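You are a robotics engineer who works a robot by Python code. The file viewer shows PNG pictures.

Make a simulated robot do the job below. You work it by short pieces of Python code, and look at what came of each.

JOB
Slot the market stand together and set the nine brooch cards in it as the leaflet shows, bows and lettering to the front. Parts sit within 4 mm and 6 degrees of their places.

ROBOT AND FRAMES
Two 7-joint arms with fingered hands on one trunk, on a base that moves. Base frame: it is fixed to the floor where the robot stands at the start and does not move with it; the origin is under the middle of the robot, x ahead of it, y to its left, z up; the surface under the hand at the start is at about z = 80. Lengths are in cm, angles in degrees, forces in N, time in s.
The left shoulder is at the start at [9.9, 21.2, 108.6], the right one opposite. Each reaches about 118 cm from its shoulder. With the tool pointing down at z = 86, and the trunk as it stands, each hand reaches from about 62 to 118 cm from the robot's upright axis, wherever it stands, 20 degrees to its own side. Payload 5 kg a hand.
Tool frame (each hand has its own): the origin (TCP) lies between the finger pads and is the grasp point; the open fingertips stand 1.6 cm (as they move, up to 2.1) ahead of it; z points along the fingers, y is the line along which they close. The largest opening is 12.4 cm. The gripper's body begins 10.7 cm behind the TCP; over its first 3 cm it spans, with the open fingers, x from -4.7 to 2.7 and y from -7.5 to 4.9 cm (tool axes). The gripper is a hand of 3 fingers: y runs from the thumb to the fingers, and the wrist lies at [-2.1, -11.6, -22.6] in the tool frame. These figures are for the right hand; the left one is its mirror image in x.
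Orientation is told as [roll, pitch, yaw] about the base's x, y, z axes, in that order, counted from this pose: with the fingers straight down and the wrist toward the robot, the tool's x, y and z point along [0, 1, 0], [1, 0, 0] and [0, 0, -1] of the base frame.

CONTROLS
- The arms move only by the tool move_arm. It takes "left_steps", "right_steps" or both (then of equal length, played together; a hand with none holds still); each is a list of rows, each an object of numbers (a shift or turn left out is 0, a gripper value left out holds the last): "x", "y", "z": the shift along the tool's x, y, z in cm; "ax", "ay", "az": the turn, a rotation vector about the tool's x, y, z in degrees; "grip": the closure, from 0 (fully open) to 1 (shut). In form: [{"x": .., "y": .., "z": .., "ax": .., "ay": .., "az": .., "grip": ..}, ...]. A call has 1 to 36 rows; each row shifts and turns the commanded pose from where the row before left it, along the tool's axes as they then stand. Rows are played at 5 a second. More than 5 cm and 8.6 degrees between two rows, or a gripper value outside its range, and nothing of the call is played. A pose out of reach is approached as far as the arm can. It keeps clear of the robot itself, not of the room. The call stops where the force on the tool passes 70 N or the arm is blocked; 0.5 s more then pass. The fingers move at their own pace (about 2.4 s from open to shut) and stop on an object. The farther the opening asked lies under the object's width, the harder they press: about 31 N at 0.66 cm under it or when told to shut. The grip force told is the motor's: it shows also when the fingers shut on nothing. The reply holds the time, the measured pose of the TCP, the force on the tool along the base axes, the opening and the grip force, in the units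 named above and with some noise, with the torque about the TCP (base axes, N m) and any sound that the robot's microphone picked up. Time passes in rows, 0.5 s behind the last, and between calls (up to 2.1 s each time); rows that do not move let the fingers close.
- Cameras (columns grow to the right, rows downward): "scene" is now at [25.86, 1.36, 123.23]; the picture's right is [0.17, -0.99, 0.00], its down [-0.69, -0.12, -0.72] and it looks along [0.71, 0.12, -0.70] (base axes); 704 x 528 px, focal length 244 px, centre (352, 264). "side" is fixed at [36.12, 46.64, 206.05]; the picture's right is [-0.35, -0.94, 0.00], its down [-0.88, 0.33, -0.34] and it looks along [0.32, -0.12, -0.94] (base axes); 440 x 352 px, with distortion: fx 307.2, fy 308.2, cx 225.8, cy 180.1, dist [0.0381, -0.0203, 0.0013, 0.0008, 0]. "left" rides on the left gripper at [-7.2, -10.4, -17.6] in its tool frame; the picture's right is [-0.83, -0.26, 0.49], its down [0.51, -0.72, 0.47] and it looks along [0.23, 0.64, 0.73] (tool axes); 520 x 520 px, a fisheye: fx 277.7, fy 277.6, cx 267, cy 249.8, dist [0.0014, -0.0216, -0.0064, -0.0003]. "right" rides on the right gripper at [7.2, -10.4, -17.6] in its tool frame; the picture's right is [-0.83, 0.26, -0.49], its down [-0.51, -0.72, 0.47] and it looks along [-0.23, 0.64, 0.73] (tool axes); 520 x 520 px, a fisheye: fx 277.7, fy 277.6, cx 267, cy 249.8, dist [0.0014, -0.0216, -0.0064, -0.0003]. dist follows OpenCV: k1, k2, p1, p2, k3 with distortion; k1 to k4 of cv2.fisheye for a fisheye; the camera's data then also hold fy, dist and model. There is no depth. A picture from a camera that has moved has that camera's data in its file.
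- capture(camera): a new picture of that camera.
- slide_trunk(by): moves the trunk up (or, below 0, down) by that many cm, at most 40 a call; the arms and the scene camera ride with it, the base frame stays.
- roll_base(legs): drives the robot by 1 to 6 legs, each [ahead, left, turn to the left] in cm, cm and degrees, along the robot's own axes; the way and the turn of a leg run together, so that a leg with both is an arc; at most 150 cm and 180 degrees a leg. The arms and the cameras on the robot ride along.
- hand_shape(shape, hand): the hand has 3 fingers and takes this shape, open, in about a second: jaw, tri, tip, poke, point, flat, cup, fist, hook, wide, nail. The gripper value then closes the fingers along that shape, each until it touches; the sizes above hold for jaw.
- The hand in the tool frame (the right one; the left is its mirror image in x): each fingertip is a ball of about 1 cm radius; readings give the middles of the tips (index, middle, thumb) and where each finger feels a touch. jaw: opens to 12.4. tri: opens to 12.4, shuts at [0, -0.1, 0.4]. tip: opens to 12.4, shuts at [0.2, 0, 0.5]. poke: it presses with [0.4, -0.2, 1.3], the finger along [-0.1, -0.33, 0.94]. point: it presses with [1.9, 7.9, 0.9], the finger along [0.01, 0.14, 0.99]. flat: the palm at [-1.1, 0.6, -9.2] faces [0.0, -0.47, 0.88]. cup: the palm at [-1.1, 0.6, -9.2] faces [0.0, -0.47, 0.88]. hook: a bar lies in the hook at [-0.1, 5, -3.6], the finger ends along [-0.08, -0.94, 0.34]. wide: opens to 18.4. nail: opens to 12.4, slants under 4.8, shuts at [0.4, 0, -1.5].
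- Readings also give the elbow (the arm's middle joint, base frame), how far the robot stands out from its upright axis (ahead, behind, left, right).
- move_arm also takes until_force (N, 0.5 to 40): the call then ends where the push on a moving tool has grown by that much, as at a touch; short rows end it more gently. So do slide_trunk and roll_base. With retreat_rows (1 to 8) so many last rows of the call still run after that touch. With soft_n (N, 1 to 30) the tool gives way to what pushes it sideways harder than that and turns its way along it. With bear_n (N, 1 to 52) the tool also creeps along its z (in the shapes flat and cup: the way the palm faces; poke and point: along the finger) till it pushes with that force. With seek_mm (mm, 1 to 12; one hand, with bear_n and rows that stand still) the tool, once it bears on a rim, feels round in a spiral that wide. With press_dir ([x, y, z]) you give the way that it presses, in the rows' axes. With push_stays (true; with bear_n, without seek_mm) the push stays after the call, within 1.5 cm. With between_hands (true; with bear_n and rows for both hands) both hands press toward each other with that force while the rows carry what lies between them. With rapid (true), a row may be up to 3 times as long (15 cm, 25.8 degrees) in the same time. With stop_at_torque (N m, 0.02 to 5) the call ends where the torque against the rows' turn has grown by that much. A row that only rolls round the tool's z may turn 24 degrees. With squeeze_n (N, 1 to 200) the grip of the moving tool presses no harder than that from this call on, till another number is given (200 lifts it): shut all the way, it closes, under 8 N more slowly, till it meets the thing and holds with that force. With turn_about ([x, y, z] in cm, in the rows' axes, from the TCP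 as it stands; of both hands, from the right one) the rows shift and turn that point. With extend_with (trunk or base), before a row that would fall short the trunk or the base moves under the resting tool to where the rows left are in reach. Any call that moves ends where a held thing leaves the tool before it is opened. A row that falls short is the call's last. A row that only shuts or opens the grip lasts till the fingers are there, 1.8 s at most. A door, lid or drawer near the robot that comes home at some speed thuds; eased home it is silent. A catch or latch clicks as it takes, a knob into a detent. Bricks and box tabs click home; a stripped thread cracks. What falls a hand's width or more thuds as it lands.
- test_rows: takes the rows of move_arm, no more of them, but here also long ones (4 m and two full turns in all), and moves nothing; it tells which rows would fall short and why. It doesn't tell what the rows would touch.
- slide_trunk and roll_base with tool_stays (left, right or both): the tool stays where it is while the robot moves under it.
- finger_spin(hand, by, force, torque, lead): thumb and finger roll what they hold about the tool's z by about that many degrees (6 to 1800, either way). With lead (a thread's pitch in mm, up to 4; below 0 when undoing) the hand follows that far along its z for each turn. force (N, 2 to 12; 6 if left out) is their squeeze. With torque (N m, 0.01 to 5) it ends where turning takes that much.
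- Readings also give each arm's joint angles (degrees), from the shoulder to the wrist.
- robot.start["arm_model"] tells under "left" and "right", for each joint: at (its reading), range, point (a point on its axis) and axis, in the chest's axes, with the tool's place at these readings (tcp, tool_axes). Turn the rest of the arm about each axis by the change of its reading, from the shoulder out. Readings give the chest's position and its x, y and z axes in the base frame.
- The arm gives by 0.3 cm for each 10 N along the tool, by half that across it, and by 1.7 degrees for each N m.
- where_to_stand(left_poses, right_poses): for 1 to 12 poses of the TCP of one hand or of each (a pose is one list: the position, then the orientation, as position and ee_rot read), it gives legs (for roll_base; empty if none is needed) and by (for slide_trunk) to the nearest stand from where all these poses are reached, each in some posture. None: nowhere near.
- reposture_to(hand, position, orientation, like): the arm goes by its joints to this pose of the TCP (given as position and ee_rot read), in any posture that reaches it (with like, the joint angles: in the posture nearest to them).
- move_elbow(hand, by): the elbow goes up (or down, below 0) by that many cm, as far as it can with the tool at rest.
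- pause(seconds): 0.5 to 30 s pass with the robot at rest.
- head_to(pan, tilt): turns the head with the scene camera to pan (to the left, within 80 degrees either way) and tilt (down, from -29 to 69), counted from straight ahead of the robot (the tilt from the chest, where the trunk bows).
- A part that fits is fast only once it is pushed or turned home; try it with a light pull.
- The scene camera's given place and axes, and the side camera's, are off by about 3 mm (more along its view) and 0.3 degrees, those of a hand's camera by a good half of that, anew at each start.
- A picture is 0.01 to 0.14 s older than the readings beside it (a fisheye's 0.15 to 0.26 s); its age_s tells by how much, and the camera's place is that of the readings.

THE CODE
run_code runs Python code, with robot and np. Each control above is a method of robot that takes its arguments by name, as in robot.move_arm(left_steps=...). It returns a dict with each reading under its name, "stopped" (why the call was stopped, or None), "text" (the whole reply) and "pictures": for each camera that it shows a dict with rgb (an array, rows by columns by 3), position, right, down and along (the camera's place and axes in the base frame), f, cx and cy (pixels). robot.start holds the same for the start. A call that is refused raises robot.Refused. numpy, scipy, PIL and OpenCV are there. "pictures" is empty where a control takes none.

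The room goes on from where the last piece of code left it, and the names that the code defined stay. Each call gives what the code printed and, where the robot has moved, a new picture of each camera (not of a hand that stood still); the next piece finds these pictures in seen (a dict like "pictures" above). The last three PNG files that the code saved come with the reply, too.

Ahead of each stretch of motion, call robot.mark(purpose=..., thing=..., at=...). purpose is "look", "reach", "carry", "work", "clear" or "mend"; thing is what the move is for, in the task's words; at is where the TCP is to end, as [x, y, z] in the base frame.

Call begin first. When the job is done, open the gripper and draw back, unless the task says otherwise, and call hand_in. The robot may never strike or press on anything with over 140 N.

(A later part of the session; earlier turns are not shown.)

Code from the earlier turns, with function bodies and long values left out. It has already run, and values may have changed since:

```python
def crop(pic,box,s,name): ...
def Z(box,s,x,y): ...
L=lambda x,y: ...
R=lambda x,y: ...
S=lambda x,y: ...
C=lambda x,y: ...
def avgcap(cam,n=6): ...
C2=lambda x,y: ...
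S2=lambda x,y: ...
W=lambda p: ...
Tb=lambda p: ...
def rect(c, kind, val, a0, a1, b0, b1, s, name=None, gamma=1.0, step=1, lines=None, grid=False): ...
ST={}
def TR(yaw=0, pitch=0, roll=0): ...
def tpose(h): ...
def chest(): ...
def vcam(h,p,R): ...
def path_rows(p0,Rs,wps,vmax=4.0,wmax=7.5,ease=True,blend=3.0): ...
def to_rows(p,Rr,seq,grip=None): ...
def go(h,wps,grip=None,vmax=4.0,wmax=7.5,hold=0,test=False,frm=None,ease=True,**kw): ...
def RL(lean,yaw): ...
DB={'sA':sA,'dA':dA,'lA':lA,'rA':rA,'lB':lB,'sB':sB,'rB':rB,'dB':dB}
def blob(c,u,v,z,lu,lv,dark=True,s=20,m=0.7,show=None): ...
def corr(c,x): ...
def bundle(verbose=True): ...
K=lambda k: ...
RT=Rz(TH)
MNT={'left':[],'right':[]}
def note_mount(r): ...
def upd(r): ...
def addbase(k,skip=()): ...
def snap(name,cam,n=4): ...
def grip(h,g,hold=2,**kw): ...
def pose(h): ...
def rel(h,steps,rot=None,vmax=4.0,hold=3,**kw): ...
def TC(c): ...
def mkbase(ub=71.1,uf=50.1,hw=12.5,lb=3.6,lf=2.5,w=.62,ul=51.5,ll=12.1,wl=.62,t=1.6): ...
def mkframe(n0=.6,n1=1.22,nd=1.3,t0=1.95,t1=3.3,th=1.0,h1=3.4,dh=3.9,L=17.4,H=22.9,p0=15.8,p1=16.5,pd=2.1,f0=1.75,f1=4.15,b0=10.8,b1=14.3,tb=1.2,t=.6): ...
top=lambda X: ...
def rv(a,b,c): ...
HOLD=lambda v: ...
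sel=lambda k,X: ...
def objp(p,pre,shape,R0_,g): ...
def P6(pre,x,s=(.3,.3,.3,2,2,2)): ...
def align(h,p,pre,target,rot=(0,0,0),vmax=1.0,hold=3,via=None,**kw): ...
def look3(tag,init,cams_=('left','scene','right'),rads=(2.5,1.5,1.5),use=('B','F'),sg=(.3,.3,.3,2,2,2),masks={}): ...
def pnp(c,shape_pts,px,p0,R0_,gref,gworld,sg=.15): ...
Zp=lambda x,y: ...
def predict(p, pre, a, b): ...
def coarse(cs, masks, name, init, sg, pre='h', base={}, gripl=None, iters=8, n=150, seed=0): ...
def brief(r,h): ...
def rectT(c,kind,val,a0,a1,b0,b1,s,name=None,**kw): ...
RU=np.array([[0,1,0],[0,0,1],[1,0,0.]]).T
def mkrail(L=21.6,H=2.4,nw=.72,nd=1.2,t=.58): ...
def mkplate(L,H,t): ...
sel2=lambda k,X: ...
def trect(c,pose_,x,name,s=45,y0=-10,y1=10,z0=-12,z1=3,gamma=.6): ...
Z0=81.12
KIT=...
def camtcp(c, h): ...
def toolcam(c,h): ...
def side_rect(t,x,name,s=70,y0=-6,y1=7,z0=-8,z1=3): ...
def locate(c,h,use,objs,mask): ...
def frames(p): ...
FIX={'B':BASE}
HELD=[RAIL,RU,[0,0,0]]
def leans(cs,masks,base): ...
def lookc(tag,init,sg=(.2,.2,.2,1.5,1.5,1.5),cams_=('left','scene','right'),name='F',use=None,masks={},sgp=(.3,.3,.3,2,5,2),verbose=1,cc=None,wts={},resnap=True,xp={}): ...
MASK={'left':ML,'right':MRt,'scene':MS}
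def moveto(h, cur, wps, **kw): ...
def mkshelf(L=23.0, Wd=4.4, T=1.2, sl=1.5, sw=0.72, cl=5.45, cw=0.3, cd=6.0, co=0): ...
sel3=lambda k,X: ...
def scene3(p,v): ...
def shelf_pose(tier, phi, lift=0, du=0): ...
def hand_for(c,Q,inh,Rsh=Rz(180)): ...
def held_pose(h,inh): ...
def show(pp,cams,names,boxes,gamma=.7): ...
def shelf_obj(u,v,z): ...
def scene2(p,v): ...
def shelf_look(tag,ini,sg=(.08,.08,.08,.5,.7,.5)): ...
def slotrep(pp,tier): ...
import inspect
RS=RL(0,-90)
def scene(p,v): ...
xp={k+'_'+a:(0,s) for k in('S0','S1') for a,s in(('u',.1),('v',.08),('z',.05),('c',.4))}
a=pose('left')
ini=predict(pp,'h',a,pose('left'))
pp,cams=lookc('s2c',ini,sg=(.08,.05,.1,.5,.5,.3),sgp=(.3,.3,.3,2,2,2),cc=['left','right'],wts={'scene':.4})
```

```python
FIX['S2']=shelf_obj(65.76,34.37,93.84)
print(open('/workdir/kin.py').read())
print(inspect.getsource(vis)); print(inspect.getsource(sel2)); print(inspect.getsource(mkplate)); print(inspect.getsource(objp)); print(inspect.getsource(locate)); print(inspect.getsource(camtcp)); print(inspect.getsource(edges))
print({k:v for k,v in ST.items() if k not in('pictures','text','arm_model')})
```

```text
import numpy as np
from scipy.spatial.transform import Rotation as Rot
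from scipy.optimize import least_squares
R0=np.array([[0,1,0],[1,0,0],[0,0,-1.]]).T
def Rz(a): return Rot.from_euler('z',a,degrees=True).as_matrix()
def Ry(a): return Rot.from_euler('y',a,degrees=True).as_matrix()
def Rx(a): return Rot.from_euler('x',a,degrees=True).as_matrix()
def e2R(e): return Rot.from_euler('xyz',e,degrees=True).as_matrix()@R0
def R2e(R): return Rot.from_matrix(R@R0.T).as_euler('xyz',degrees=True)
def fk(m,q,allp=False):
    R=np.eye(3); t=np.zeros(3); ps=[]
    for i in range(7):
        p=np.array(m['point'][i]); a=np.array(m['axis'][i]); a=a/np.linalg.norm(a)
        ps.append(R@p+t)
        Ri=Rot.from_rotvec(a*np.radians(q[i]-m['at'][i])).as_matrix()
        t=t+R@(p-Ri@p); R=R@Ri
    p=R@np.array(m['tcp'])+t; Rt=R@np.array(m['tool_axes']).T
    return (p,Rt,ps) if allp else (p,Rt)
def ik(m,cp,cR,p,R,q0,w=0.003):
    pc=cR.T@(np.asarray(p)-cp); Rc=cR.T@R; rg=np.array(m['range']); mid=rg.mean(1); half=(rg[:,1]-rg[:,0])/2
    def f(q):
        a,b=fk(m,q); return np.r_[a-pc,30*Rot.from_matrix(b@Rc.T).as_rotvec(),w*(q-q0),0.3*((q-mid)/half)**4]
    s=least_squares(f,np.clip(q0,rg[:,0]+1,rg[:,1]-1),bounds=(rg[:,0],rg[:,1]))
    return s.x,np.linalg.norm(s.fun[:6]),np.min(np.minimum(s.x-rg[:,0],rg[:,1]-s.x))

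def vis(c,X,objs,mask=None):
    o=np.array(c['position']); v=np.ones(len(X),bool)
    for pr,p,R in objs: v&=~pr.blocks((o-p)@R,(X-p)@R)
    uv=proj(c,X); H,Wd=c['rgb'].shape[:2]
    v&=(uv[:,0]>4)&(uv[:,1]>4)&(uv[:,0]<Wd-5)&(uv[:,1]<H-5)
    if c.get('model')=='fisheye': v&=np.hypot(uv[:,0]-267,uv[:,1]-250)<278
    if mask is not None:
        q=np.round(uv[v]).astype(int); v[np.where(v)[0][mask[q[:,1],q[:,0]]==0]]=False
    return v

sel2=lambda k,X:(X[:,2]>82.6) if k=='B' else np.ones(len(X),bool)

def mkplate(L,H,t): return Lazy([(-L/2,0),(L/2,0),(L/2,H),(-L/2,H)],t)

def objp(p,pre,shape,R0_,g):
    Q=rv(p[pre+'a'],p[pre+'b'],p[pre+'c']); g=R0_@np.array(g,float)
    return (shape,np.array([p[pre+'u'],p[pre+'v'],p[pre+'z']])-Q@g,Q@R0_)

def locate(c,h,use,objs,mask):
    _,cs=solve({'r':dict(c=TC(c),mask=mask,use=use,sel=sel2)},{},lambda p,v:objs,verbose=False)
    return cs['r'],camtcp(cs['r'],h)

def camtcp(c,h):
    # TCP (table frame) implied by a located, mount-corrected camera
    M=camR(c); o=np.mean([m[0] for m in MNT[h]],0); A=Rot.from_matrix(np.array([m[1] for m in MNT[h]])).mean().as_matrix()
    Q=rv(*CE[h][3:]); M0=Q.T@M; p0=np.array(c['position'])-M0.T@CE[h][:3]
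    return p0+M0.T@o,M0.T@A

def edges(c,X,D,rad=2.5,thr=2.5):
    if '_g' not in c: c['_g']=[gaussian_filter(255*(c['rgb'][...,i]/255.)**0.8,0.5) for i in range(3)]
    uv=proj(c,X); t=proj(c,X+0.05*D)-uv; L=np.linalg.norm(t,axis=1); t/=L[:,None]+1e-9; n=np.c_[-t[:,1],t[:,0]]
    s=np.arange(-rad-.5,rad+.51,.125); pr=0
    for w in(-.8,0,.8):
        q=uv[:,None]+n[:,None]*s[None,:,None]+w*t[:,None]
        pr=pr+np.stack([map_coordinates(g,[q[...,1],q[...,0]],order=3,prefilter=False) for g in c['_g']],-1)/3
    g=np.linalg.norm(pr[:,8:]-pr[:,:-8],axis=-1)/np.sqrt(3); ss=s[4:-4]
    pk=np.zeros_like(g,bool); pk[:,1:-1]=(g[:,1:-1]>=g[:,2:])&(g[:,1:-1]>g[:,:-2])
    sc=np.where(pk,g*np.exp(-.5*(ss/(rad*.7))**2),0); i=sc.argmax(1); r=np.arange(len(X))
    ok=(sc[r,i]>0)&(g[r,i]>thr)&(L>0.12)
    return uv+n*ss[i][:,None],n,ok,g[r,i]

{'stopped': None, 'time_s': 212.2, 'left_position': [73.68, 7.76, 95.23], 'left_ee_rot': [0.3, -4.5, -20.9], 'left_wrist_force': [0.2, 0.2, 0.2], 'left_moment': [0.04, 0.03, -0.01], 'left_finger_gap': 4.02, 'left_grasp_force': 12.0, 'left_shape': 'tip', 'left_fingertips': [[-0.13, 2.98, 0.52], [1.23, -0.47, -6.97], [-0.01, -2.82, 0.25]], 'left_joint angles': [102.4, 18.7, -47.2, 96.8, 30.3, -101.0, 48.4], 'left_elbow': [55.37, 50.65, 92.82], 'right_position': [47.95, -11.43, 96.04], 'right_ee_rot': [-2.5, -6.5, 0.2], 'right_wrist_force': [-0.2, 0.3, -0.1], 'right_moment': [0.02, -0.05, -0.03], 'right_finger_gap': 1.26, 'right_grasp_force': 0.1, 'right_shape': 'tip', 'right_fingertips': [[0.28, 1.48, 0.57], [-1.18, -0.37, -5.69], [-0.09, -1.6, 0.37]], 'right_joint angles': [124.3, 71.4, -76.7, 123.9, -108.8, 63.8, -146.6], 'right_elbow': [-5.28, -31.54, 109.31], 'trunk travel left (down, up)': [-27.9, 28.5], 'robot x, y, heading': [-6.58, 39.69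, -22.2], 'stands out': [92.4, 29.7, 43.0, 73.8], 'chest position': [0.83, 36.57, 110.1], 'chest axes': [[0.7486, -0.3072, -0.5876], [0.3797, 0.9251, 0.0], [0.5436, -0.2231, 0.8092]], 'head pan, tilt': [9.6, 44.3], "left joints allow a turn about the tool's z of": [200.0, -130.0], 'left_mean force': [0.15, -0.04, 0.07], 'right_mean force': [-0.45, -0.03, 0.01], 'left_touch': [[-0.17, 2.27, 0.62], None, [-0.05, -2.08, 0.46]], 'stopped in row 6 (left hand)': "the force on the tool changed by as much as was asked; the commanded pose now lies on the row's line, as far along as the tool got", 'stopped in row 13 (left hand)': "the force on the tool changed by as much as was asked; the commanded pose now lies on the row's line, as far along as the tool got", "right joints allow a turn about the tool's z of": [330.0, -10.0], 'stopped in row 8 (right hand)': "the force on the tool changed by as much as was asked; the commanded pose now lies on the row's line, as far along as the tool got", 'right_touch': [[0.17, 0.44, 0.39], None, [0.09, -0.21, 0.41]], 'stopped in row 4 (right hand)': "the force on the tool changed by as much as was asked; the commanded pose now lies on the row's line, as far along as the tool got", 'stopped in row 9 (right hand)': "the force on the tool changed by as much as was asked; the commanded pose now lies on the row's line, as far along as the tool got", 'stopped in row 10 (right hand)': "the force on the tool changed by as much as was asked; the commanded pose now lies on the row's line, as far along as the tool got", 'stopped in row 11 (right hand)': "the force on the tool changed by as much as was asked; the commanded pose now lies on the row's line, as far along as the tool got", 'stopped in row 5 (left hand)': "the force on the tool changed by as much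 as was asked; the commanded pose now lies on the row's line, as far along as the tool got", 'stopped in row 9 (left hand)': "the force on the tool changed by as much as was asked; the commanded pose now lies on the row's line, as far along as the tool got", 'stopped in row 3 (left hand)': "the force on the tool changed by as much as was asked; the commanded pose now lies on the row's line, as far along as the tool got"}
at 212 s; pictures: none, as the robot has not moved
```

```python
AM=robot.start['arm_model']
def chest(): return np.array(ST['chest position']),np.array(ST['chest axes']).T
def armik(h,pT,R_,q0=None):
    cp,cR=chest(); q,e,mg=ik(AM[h],cp,cR,W(pT),R_,np.array(ST[h+'_joint angles'] if q0 is None else q0,float))
    _,_,ps=fk(AM[h],q,True); return q,e,mg,[Tb(cp+cR@x) for x in ps]
def vcam(h,pT,R_):
    c0=dict(DB['ls2c' if h=='left' else 'rs2c']); o=np.mean([m[0] for m in MNT[h]],0); A=Rot.from_matrix(np.array([m[1] for m in MNT[h]])).mean().as_matrix()
    M=A@R_.T; c0['position']=W(pT)-M.T@o; c0['right'],c0['down'],c0['along']=M; return TC(c0)
def segd(a,b,c,d):
    s=np.linspace(0,1,25)[:,None]; P=a+(b-a)*s; t=np.clip((P-c)@(d-c)/((d-c)@(d-c)),0,1)[:,None]; return np.linalg.norm(P-(c+t*(d-c)),axis=1).min()
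q,e,mg,ps=armik('left',[62.66,61.35,84],RS); cc=vcam('left',[62.66,61.35,84],RS); print(np.round(ps,1),np.round(cc['position'],1),segd(cc['position'],np.array([62,61,84.]),ps[3],ps[5]))
SL=np.array([[55.8+5*t,34.4+dv+e_,86.95+4*t+z] for t in range(3) for dv in(-6,0,6) for e_ in(-2.6,2.6) for z in(0,)])
res=[]
for u in(58,62,66,70):
  for v in(52,55):
    for z in(89,93,97):
      for yaw in(-45,-60,-75):
        for lean in(10,25,40):
            R_=RT@Rz(yaw)@Ry(-lean)@e2R([0,0,0])
            c=vcam('left',[u,v,z],R_); vv=vis(c,SL,[],MASK['left']); 
            if vv.mean()<1: continue
            d=SL-c['position']; D=np.linalg.norm(d,axis=1)
            # sensitivity: how well u is seen with z unknown handled by the other camera
            su=np.sqrt(1-(d[:,0]/D)**2)/D
            res.append((su.mean()*1000,u,v,z,yaw,lean,c['position'].round(0),np.degrees(np.arcsin(d[:,0]/D)).mean(),np.degrees(np.arcsin(-d[:,2]/D)).mean()))
res.sort(key=lambda x:-x[0]); print(len(res))
for x in res[:40]:
    R_=RT@Rz(x[4])@Ry(-x[5])@e2R([0,0,0]); q,e,mg,ps=armik('left',x[1:4],R_); c=vcam('left',x[1:4],R_)
    print(np.round(x[0],1),x[1:7],np.round(x[7:],0),'ik',round(e,2),round(mg),'fore',round(min(segd(c['position'],s,ps[3],ps[5]) for s in SL[::3]),1),'elbow',ps[3].round(0))
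```

```text
[[-10.9  47.1 108.9]
 [-10.8  55.5 108.9]
 [ -1.1  64.6 103.6]
 [ 24.2  84.   92.7]
 [ 38.3  82.3  96. ]
 [ 64.8  72.9 106.5]
 [ 64.8  69.6 102.2]] [ 55.4  71.7 101.7] 4.094138191911805
178
36.5 (70, 52, 89, -45, 10, array([ 55.,  56., 105.])) [12. 32.] ik 0.0 40 fore 10.1 elbow [25. 80. 89.]
34.5 (70, 52, 89, -45, 25, array([ 53.,  59., 101.])) [17. 21.] ik 0.0 50 fore 10.2 elbow [21. 80. 82.]
33.8 (70, 52, 89, -60, 10, array([ 57.,  60., 105.])) [ 8. 28.] ik 0.0 34 fore 8.5 elbow [27. 78. 89.]
33.7 (70, 52, 93, -45, 10, array([ 55.,  56., 109.])) [11. 38.] ik 0.0 38 fore 10.1 elbow [26. 80. 91.]
33.7 (70, 55, 89, -45, 10, array([ 55.,  59., 105.])) [11. 29.] ik 0.0 39 fore 9.9 elbow [24. 81. 89.]
33.5 (66, 52, 89, -45, 10, array([ 51.,  56., 105.])) [20. 30.] ik 0.0 40 fore 10.3 elbow [23. 83. 88.]
33.1 (70, 52, 89, -45, 40, array([51., 61., 96.])) [20. 11.] ik 0.0 50 fore 10.1 elbow [17. 76. 76.]
32.6 (70, 52, 93, -45, 25, array([ 53.,  59., 105.])) [16. 29.] ik 0.0 48 fore 10.2 elbow [22. 80. 84.]
32.0 (70, 52, 93, -45, 40, array([ 51.,  61., 100.])) [20. 18.] ik 0.0 49 fore 10.1 elbow [19. 77. 78.]
32.0 (70, 52, 89, -60, 25, array([ 55.,  63., 101.])) [11. 19.] ik 0.0 39 fore 8.4 elbow [24. 76. 83.]
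31.8 (66, 52, 89, -60, 10, array([ 53.,  60., 105.])) [15. 28.] ik 0.0 34 fore 8.9 elbow [24. 81. 88.]
31.8 (70, 55, 89, -45, 25, array([ 53.,  62., 101.])) [15. 19.] ik 0.0 49 fore 10.0 elbow [20. 80. 82.]
31.5 (70, 52, 89, -75, 10, array([ 60.,  63., 105.])) [ 3. 26.] ik 0.0 26 fore 6.3 elbow [29. 76. 91.]
31.5 (70, 52, 93, -60, 10, array([ 57.,  60., 109.])) [ 7. 35.] ik 0.0 32 fore 8.5 elbow [28. 78. 91.]
31.4 (70, 55, 93, -45, 10, array([ 55.,  59., 109.])) [10. 35.] ik 0.0 37 fore 9.9 elbow [25. 81. 91.]
31.3 (66, 55, 89, -45, 10, array([ 51.,  59., 105.])) [19. 28.] ik 0.0 39 fore 10.1 elbow [22. 84. 88.]
31.3 (66, 52, 93, -45, 10, array([ 51.,  56., 109.])) [19. 37.] ik 0.0 37 fore 10.3 elbow [24. 83. 90.]
31.1 (70, 55, 89, -60, 10, array([ 57.,  63., 105.])) [ 7. 26.] ik 0.0 33 fore 8.2 elbow [26. 79. 89.]
31.1 (66, 52, 89, -45, 25, array([ 49.,  59., 101.])) [25. 20.] ik 0.0 45 fore 10.3 elbow [18. 82. 82.]
31.0 (70, 52, 97, -45, 10, array([ 55.,  56., 113.])) [10. 44.] ik 0.0 35 fore 10.1 elbow [27. 80. 93.]
30.8 (70, 52, 89, -60, 40, array([54., 65., 96.])) [12.  9.] ik 0.0 41 fore 8.0 elbow [21. 72. 77.]
30.6 (66, 52, 89, -75, 10, array([ 56.,  63., 105.])) [10. 26.] ik 0.0 27 fore 6.8 elbow [26. 79. 89.]
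30.6 (70, 55, 89, -45, 40, array([51., 64., 96.])) [18. 10.] ik 0.0 49 fore 9.8 elbow [17. 76. 76.]
30.5 (70, 52, 97, -45, 25, array([ 53.,  59., 109.])) [15. 35.] ik 0.0 45 fore 10.2 elbow [24. 80. 86.]
30.5 (70, 52, 97, -45, 40, array([ 51.,  61., 104.])) [19. 25.] ik 0.0 49 fore 10.2 elbow [21. 77. 80.]
30.4 (70, 52, 93, -60, 25, array([ 55.,  63., 105.])) [10. 26.] ik 0.0 37 fore 8.4 elbow [25. 77. 85.]
30.3 (70, 55, 93, -45, 25, array([ 53.,  62., 105.])) [15. 26.] ik 0.0 46 fore 10.0 elbow [22. 81. 84.]
29.9 (66, 52, 93, -60, 10, array([ 53.,  60., 109.])) [14. 34.] ik 0.0 32 fore 8.9 elbow [25. 81. 90.]
29.9 (66, 52, 89, -60, 25, array([ 51.,  63., 101.])) [18. 18.] ik 0.0 39 fore 8.7 elbow [21. 78. 81.]
29.9 (70, 52, 93, -60, 40, array([ 54.,  65., 100.])) [12. 16.] ik 0.0 41 fore 8.1 elbow [23. 73. 79.]
29.8 (70, 52, 89, -75, 25, array([ 59.,  66., 101.])) [ 4. 17.] ik 0.0 29 fore 6.0 elbow [27. 75. 86.]
29.8 (62, 52, 89, -45, 10, array([ 47.,  56., 105.])) [28. 28.] ik 0.0 40 fore 10.4 elbow [20. 85. 87.]
29.7 (66, 52, 93, -45, 25, array([ 49.,  59., 105.])) [23. 27.] ik 0.0 45 fore 10.3 elbow [20. 82. 83.]
29.7 (70, 55, 93, -45, 40, array([ 51.,  64., 100.])) [18. 17.] ik 0.0 50 fore 9.9 elbow [19. 77. 78.]
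29.7 (70, 52, 93, -75, 10, array([ 60.,  63., 109.])) [ 3. 32.] ik 0.0 25 fore 6.3 elbow [29. 76. 93.]
29.6 (66, 55, 89, -60, 10, array([ 53.,  63., 105.])) [14. 25.] ik 0.0 33 fore 8.6 elbow [23. 82. 88.]
29.5 (66, 52, 89, -45, 40, array([47., 61., 96.])) [27. 10.] ik 0.0 43 fore 10.2 elbow [15. 78. 75.]
29.5 (66, 55, 93, -45, 10, array([ 51.,  59., 109.])) [17. 34.] ik 0.0 37 fore 10.1 elbow [23. 84. 90.]
29.4 (70, 55, 89, -60, 25, array([ 55.,  66., 101.])) [10. 17.] ik 0.0 37 fore 8.1 elbow [23. 77. 83.]
29.3 (70, 55, 93, -60, 10, array([ 57.,  63., 109.])) [ 7. 32.] ik 0.0 31 fore 8.2 elbow [27. 79. 92.]
at 212 s; pictures: none, as the robot has not moved
```

```python
CW,CH,CT=5.15,5.8,0.2
CARD=mkplate(CW,CH,CT)
CP={'red':(50.6,16.38),'pink':(50.6,9.9),'white':(50.6,3.42),'blue':(55.6,16.38),'teal':(55.6,9.9),'green':(55.6,3.42),'black':(60.6,16.38),'purple':(60.6,9.9),'yellow':(60.6,3.42)}
print(RU, {k:(v[1],) for k,v in KIT.items()})
def scene_c(p,v):
    o=scene(p,v)
    if v=='l1': o.pop('S2')
    S=mkplate(p.get('cw',CW),p.get('ch',CH),CT) if 'cw' in p else CARD
    for k,(u,vv) in CP.items():
        o[k]=(S,np.array([u+p.get(k+'u',0)+p.get('du',0),vv+p.get(k+'v',0)+p.get('dv',0),Z0]),rv(0,p.get(k+'b',0),0)@RU)
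    return o
topsel=lambda k,X:(X[:,2]>82.6) if (k=='B' or k in CP) else np.ones(len(X),bool)
views={'l1':dict(c=TC(DB['ls1c']),mask=MASK['left'],use=['B','S0','S1','GR']+list(CP),sel=topsel),
       'l2':dict(c=TC(DB['ls2c']),mask=MASK['left'],use=['B','S0','S1','S2','GR']+list(CP),sel=topsel),
       'r':dict(c=TC(DB['rs2c']),mask=MASK['right'],use=['B','S0','S1','S2','GR','GL']+list(CP),sel=topsel),
       's':dict(c=TC(DB['ss2c']),mask=MASK['scene'],use=['B','S0','S1','S2','GR']+list(CP),sel=topsel,rs=.7,w=.5)}
par={'du':(0,.3),'dv':(0,.3),'cw':(CW,.1),'ch':(CH,.1)}
for k in CP: par.update({k+'u':(0,.05),k+'v':(0,.08),k+'b':(0,3)})
pc,cs=solve(views,par,scene_c,rads=(3,2,1.5))
o=scene_c(pc,'')
draw(cs['r'],[o[k] for k in CP],(130,200,290,390),5,'r.png',MASK['right'],.7,list(o.values()))
draw(cs['l1'],[o[k] for k in CP],(390,190,520,420),5,'l.png',MASK['left'],.7,list(o.values()))
```

```text
[[0. 0. 1.]
 [1. 0. 0.]
 [0. 1. 0.]] {'HD': (array([79.  , 10.73, 81.12]),), 'SG': (array([66.15, 10.73, 81.12]),), 'h0': (array([69.2 , 10.73, 81.12]),), 'h1': (array([72.19, 10.73, 81.12]),), 'h2': (array([75.17, 10.73, 81.12]),), 'h3': (array([79.  , 10.73, 81.12]),), 'h4': (array([66.15, 10.73, 81.12]),)}
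du=0.16(0.03) dv=-0.03(0.03) cw=5.18(0.01) ch=5.86(0.02) redu=0.02(0.04) redv=0.01(0.03) redb=-2.11(0.44) pinku=-0.02(0.05) pinkv=0.02(0.03) pinkb=0.53(0.60) whiteu=-0.00(0.05) whitev=-0.05(0.03) whiteb=0.20(0.59) blueu=-0.02(0.03) bluev=0.02(0.03) blueb=-1.37(0.38) tealu=-0.00(0.04) tealv=-0.03(0.03) tealb=-1.26(0.52) greenu=-0.01(0.05) greenv=-0.03(0.04) greenb=-1.24(1.09) blacku=0.01(0.04) blackv=0.03(0.03) blackb=-1.84(0.38) purpleu=0.03(0.04) purplev=-0.02(0.03) purpleb=-1.92(0.43) yellowu=0.00(0.05) yellowv=0.05(0.04) yellowb=-1.34(0.69)
   l1 [ 0.03  0.18  0.08 -0.05  0.1  -0.1 ]
   l2 [-0.07 -0.06 -0.07 -0.02 -0.04 -0.07]
   r [ 0.03 -0.01  0.3   0.07 -0.1  -0.1 ]
   s [-0.12  0.04  0.09 -0.05 -0.   -0.02]
   {'l1:B': '284/0.12', 'l1:S0': '480/0.12', 'l1:S1': '309/0.25', 'l1:GR': '291/0.28', 'l1:red': '67/0.24', 'l1:blue': '87/0.40', 'l1:teal': '53/0.67', 'l1:black': '85/0.17', 'l1:purple': '85/0.31', 'l1:yellow': '44/0.61', 'l2:B': '253/0.25', 'l2:S0': '536/0.13', 'l2:S1': '473/0.12', 'l2:S2': '280/0.13', 'l2:GR': '235/0.25', 'l2:red': '5/0.53', 'l2:blue': '38/0.20', 'l2:black': '77/0.13', 'l2:purple': '22/0.12', 'r:B': '246/0.14', 'r:S0': '471/0.37', 'r:S1': '435/0.26', 'r:S2': '402/0.36', 'r:GR': '263/0.27', 'r:GL': '171/0.60', 'r:red': '73/0.24', 'r:pink': '71/0.37', 'r:white': '82/0.40', 'r:blue': '84/0.34', 'r:teal': '91/0.14', 'r:green': '12/0.14', 'r:black': '89/0.44', 'r:purple': '55/0.18', 's:B': '233/0.19', 's:S0': '425/0.19', 's:S1': '401/0.22', 's:S2': '333/0.21', 's:GR': '212/0.19', 's:red': '81/0.31', 's:pink': '89/0.33', 's:white': '87/0.21', 's:blue': '87/0.33', 's:teal': '81/0.33', 's:green': '80/0.35', 's:black': '85/0.20', 's:purple': '79/0.30', 's:yellow': '79/0.21'}
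at 212 s; pictures: r.png, l.png
```

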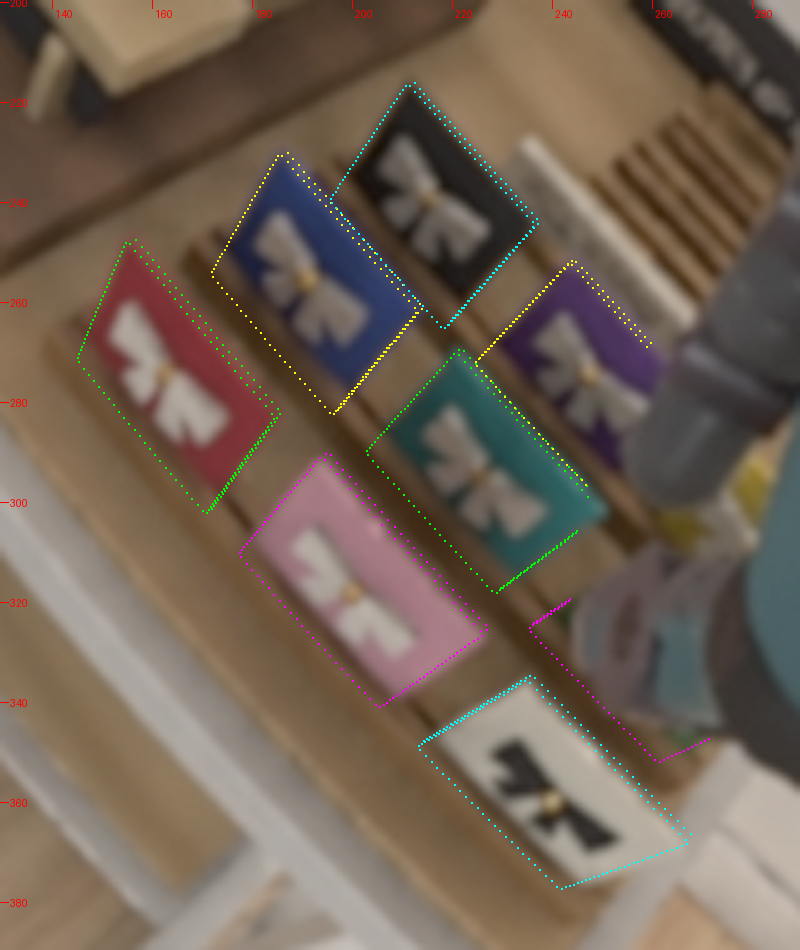

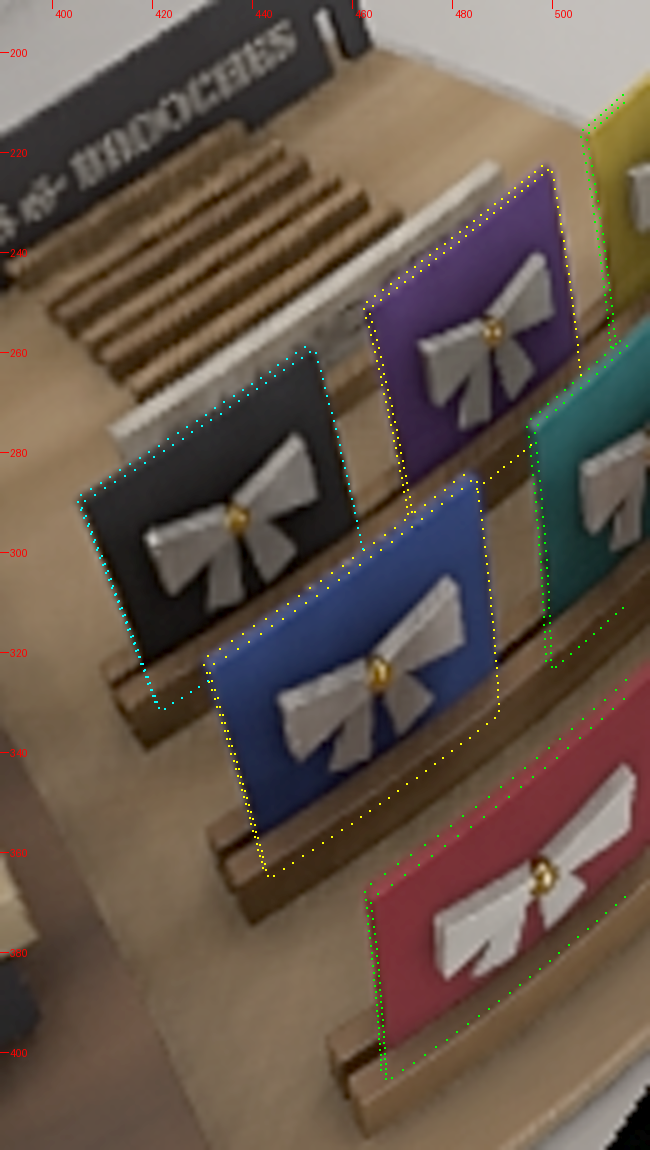

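```python
CW,CH=5.17,5.85; CARD=mkplate(CW,CH,CT)
RO=RT@Rz(-45)@Ry(-12)@e2R([0,0,0])
robot.mark(purpose='clear',thing='top shelf',at=list(W([69,53.5,90])))
r=grip('left',0.60,hold=1)
wp=[([65.4,34.4,98.2],RL(4.5,0)),([60,40,100],RL(6,-5)),([59.5,51,98],RT@Rz(-28)@Ry(-10)@e2R([0,0,0])),([65,54.5,93],RO),([69,53.5,90],RO)]
go('left',wp,test=True)
r=go('left',wp[:1],vmax=2,ease=False)
r=go('left',wp[1:],grip=0.88,hold=3)
for cm in('left','scene','right'): c=snap(cm[0]+'obs',cm)
zoom(DB['lobs'],(0,0,520,520),2,'a.png',grid=50,gamma=.8)
```

```text
t=213.9 left T [65.66 34.42 95.22] [ 0.3 -4.5  0.7] F [ 0.2  0.5 -0.4] Fm [0.11 0.12 0.32] gap 4.88 gf 0.2
   tips [[-0.02, 3.42, 0.49], [1.17, -0.49, -5.77], [-0.06, -3.48, 0.19]] {}
12 every row is in reach
left fingertips at the last pose, as now bent (base frame): [[85.1, 21.2, 90.0], [84.2, 26.4, 95.4], [82.4, 27.4, 88.8]]
t=214.7 left T [65.38 34.27 98.02] [-0.2 -4.4  0.2] F [0.8 0.6 0.2] gap 4.88 gf 0.1
t=217.6 left T [69.05 53.48 90.15] [  0.1 -12.2 -45.2] F [-1.1 -0.5  0.4] Fm [ 0.08  0.02 -0.1 ] gap 1.54 gf 0.1
at 218 s; pictures: scene, left, side, a.png
```

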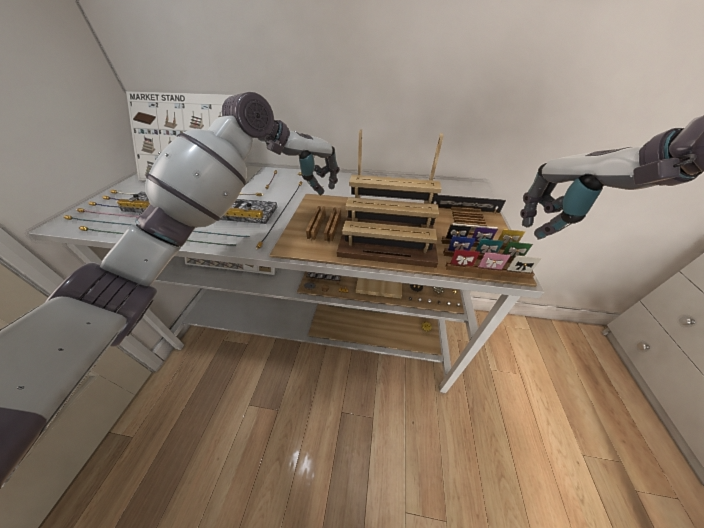

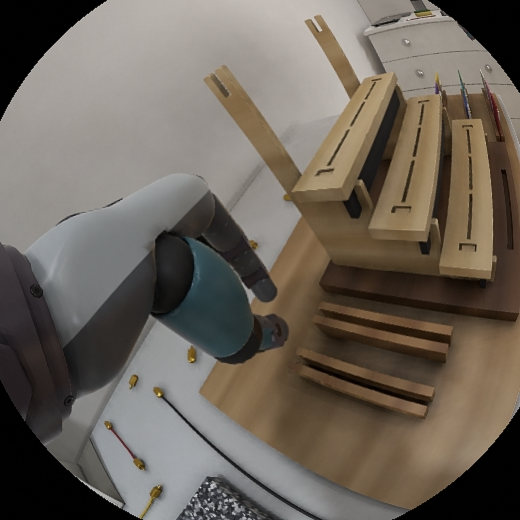

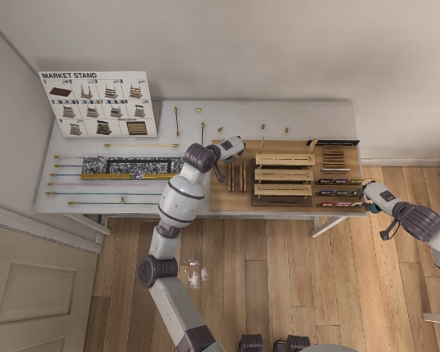

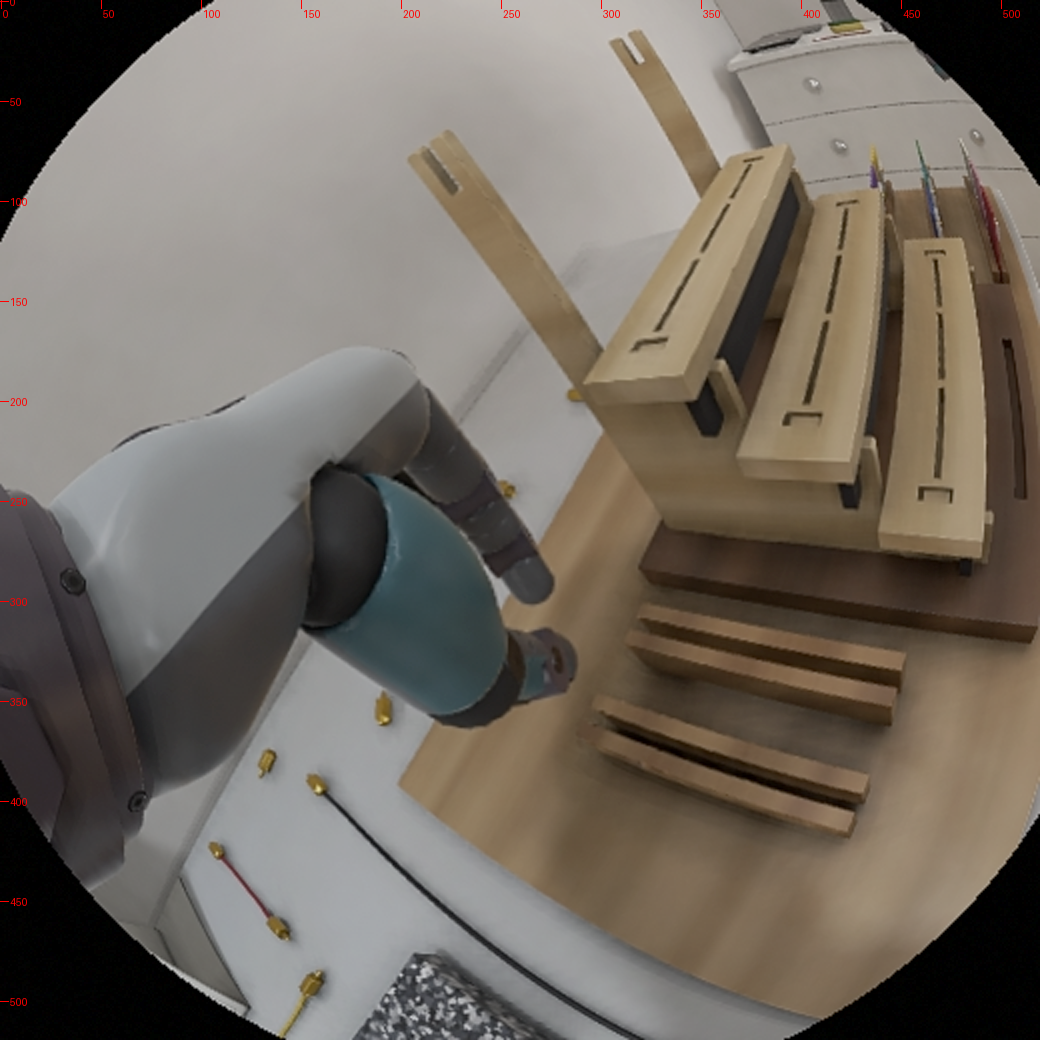

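```python
xp={k+'_'+a:(0,s) for k in('S0','S1','S2') for a,s in(('u',.06),('v',.06),('z',.05),('c',.3))}
pp,cams=lookc('obs',None,resnap=False,xp=xp,wts={'scene':.4},verbose=2)
show(pp,cams,['S0','S1','S2','GL','GR','B','RA0','RA1','RA2'],{'left':((190,0,520,330),4)})
RC=RL(7,-9)
PIN=np.array([0.13,0.11,0.40])
def card_pick_pose(k,R_=None):
    R_=RC if R_ is None else R_
    u,v=CP[k]; return np.array([u+0.03,v-0.02,86.07])-RT.T@R_@PIN,R_
pP,_=card_pick_pose('purple'); print(pP)
go('right',[([57,9.3,93],RL(7,-2)),(pP+[0,0,3],RC),(pP,RC)],test=True)
```

```text
GLa=-0.04(0.04) GRa=-0.08(0.05) GLu=0.03(0.01) GRu=0.05(0.01) S0_u=-0.01(0.01) S0_v=0.01(0.01) S0_z=0.04(0.01) S0_c=0.04(0.04) S1_u=0.00(0.01) S1_v=-0.00(0.01) S1_z=0.03(0.01) S1_c=0.07(0.05) S2_u=-0.04(0.01) S2_v=0.02(0.02) S2_z=0.05(0.01) S2_c=0.05(0.06)
   left [ 0.07  0.22 -0.03 -0.01  0.05 -0.08]
   scene [-0.1   0.03  0.07 -0.03 -0.04  0.03]
   right [ 0.08  0.03  0.37  0.01 -0.06 -0.05]
   {'left:B': '261/0.15', 'left:RA0': '14/0.79', 'left:RA1': '85/0.21', 'left:RA2': '87/0.68', 'left:S0': '459/0.12', 'left:S1': '481/0.12', 'left:S2': '480/0.13', 'left:GL': '323/0.16', 'left:GR': '231/0.16', 'scene:B': '246/0.21', 'scene:RA0': '91/0.38', 'scene:RA1': '113/0.13', 'scene:RA2': '183/0.13', 'scene:S0': '425/0.17', 'scene:S1': '395/0.20', 'scene:S2': '358/0.20', 'scene:GL': '211/0.21', 'scene:GR': '218/0.21', 'right:B': '311/0.22', 'right:RA0': '88/0.30', 'right:RA1': '79/0.16', 'right:RA2': '90/0.11', 'right:S0': '477/0.31', 'right:S1': '446/0.29', 'right:S2': '462/0.29', 'right:GL': '209/0.28', 'right:GR': '262/0.37'}
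fit {'GLa': -0.04, 'GRa': -0.08, 'GLu': 0.03, 'GRu': 0.05, 'S0_u': -0.01, 'S0_v': 0.01, 'S0_z': 0.04, 'S0_c': 0.04, 'S1_u': 0.0, 'S1_v': -0.0, 'S1_z': 0.03, 'S1_c': 0.07, 'S2_u': -0.04, 'S2_v': 0.02, 'S2_z': 0.05, 'S2_c': 0.05}
[60.45323148  9.76880831 86.45129948]
7 every row is in reach
right fingertips at the last pose, as now bent (base frame): [[61.4, -13.7, 86.3], [58.3, -13.7, 92.2], [58.5, -12.4, 86.1]]
at 218 s; pictures: scene, side, l.png
```

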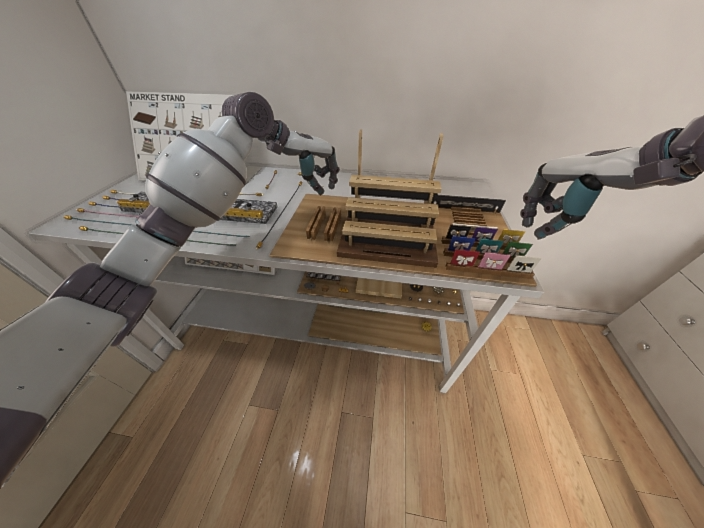

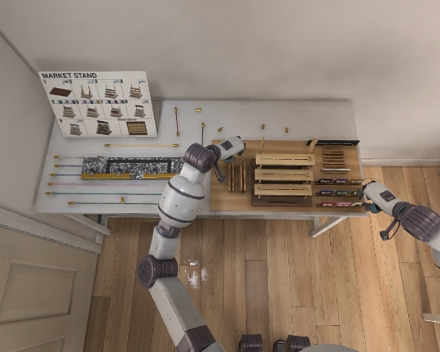

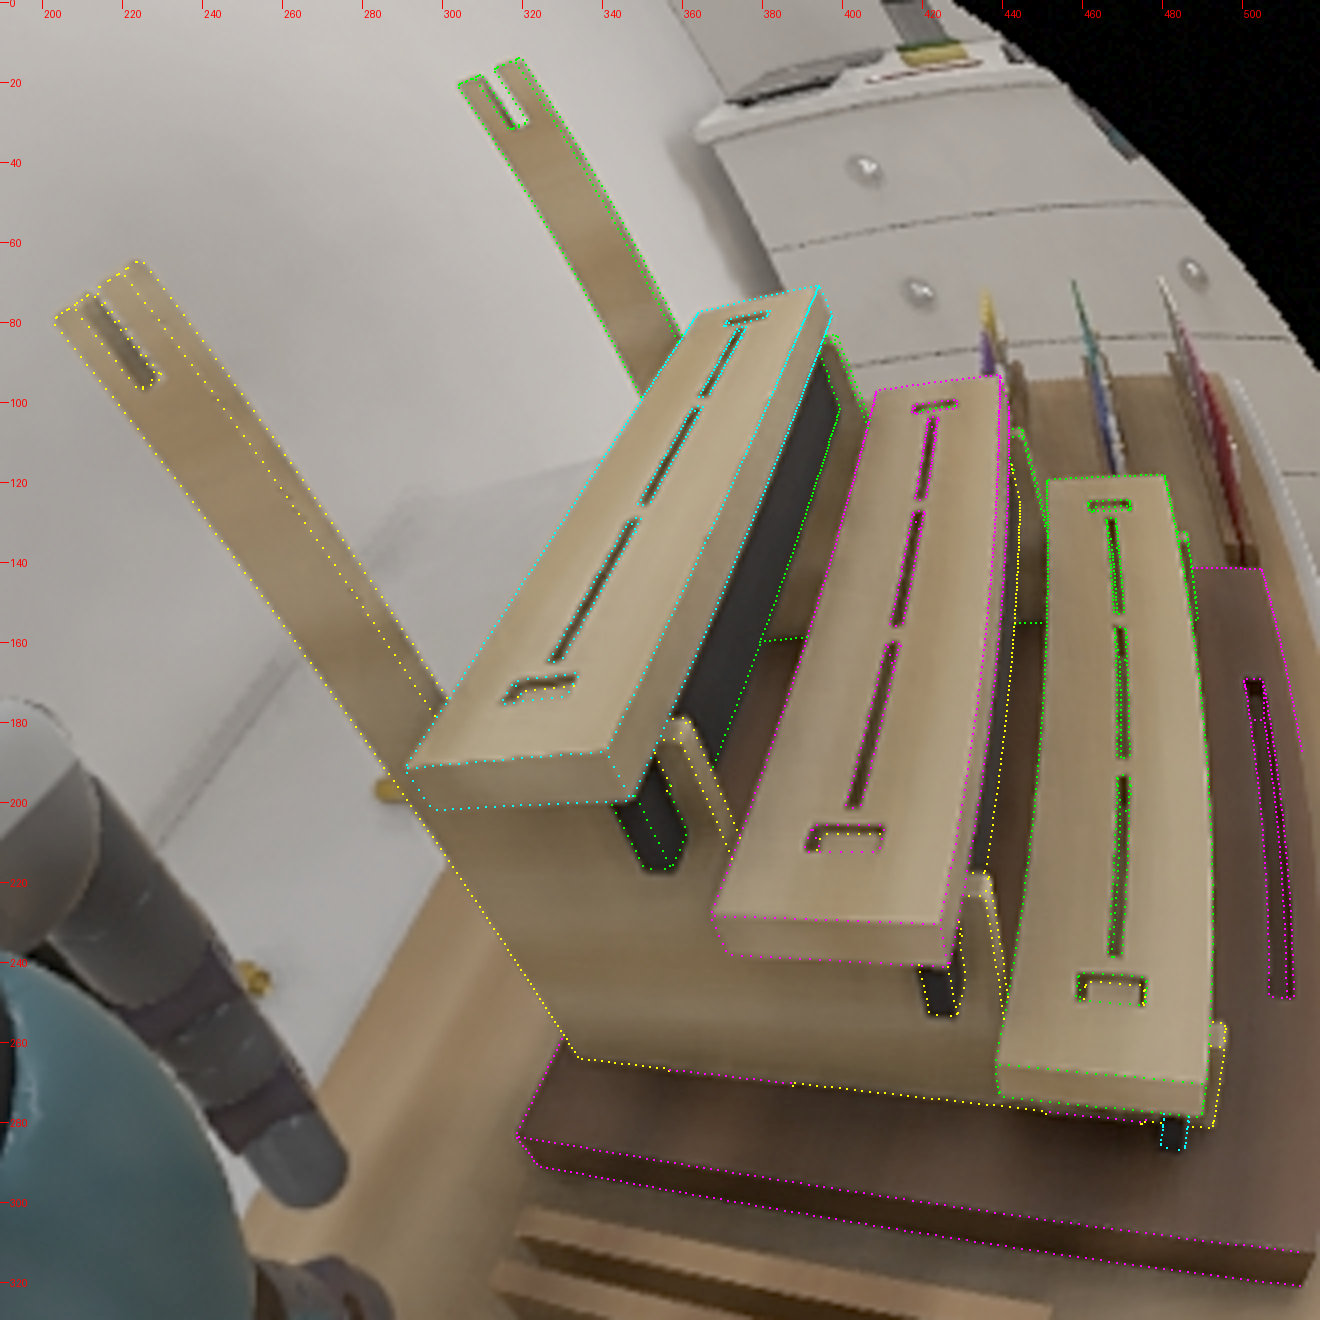

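```python
o=scene(pp,'')
for k in('S0','S1','S2'): FIX[k]=o[k]; print(k,o[k][1])
robot.mark(purpose='reach',thing='purple card',at=list(W(pP)))
r=go('right',[([57,9.3,93],RL(7,-2)),(pP+[0,0,3],RC),(pP,RC)],grip=0.87,vmax=3,hold=3)
print(r['right_fingertips'],{k:v for k,v in r.items() if 'right_touch' in k})
c=snap('rpk','right'); cl=snap('lpk','left')
zoom(c,(150,170,370,390),5,'a.png',gamma=.7); zoom(cl,(390,30,520,160),7,'b.png',gamma=.7)
```

```text
S0 [55.79113176 34.40744835 86.43417876]
S1 [60.80040399 34.43971389 90.42728021]
S2 [65.71850387 34.39352332 94.44810221]
t=219.9 right T [60.61  9.74 86.49] [ 1.1 -6.8 -8.9] F [ 0.5 -0.   0.3] Fm [-0.29  0.18 -0.24] gap 1.68 gf 0.1
[[0.31, 1.74, 0.51], [-1.18, -0.37, -5.69], [-0.07, -1.85, 0.31]] {}
at 220 s; pictures: scene, right, side, a.png, b.png
```

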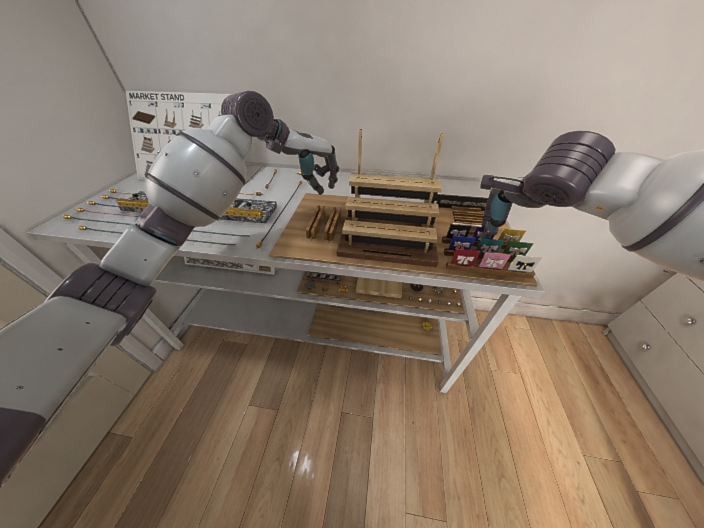

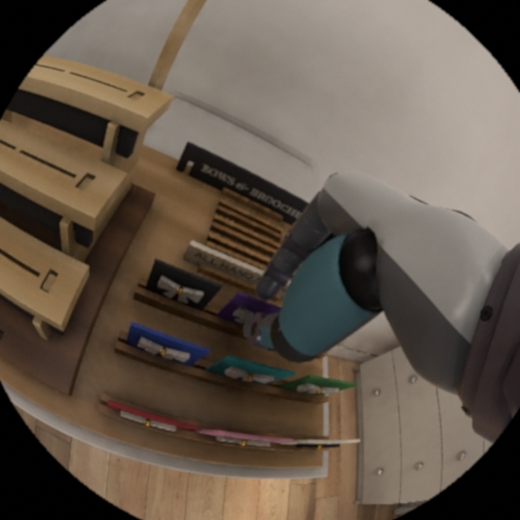

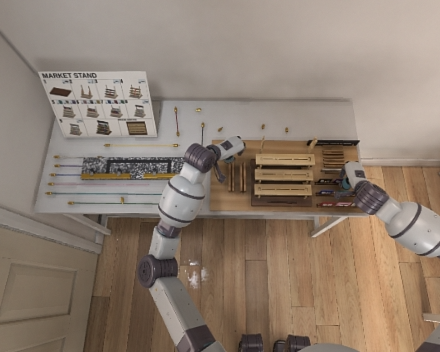

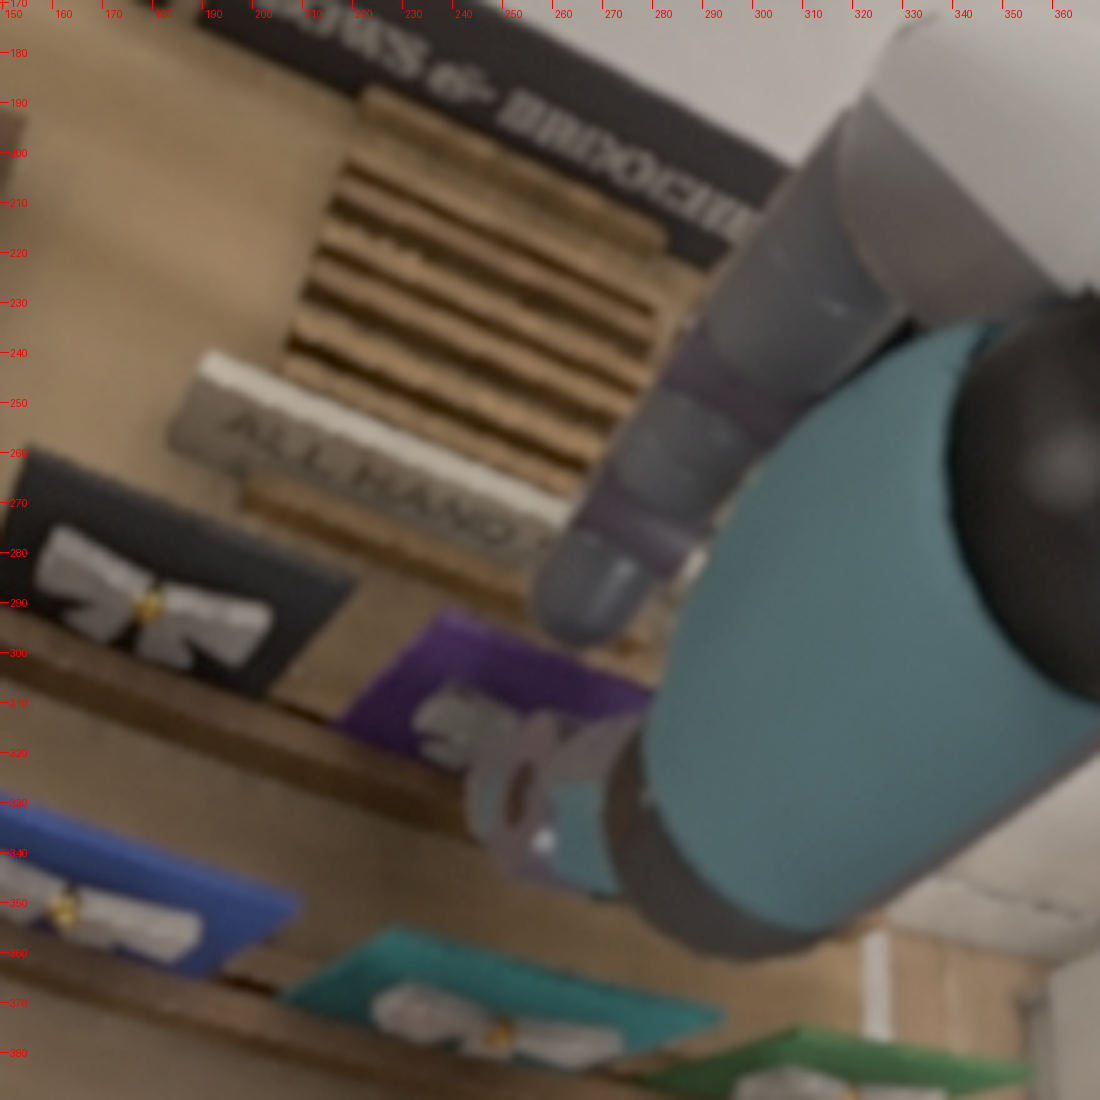

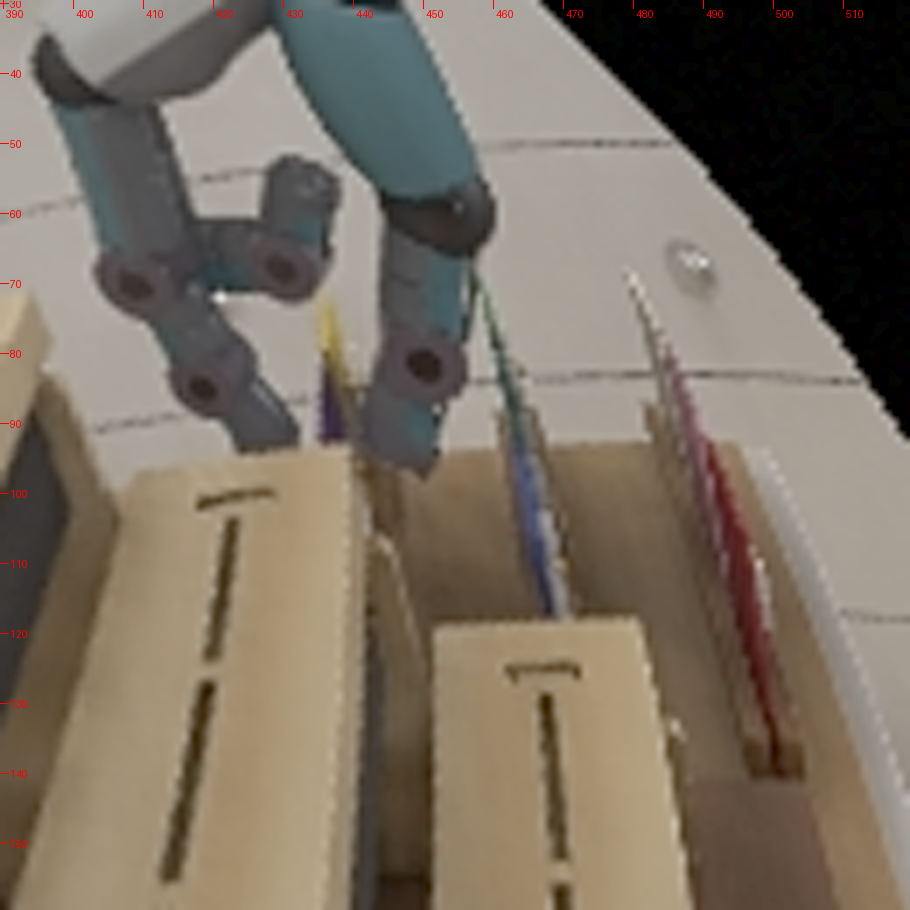

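```python
LEFTC=list(CP)
def scene_k(p,v):
    o=scene(p,v)
    for k in LEFTC:
        u,vv=CP[k]; o[k]=(CARD,np.array([u+.1+p.get(k+'u',0),vv-.03+p.get(k+'v',0),Z0]),rv(0,p.get(k+'b',-1),0)@RU)
    return o
def card_in_hand_at_pick(tag,k):
    views={'r':dict(c=TC(DB['r'+tag]),mask=MASK['right'],use=['B','S0','S1','S2','GR']+LEFTC,sel=topsel),
           'l':dict(c=TC(DB['l'+tag]),mask=MASK['left'],use=['B','S0','S1','S2','GR','GL'],sel=topsel)}
    par={}
    for j in LEFTC: par.update({j+'u':(0,.06),j+'v':(0,.08),j+'b':(-1,2)})
    pc,cs=solve(views,par,scene_k,rads=(3,2,1.5),verbose=False)
    o=scene_k(pc,''); pt,Rt=camtcp(cs['r'],'right'); top=o[k][1]+o[k][2]@[0,CH-0.9,0]
    print('tcp by camera',pt.round(2),R2e(Rt).round(1),' pinch point',top.round(2),' in tool',(Rt.T@(top-pt)).round(2),{j:round(pc[k+j],2) for j in 'uvb'})
    return o,cs
o,cs=card_in_hand_at_pick('pk','purple')
draw(cs['r'],[o[k] for k in CP],(90,240,370,460),4,'r.png',MASK['right'],.7,list(o.values()))
```

```text
tcp by camera [60.6   9.81 86.63] [ 0.9 -6.8 -9. ]  pinch point [60.68  9.85 86.07]  in tool [0.04 0.01 0.57] {'u': np.float64(0.0), 'v': np.float64(-0.02), 'b': np.float64(-0.25)}
at 220 s; pictures: r.png
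```

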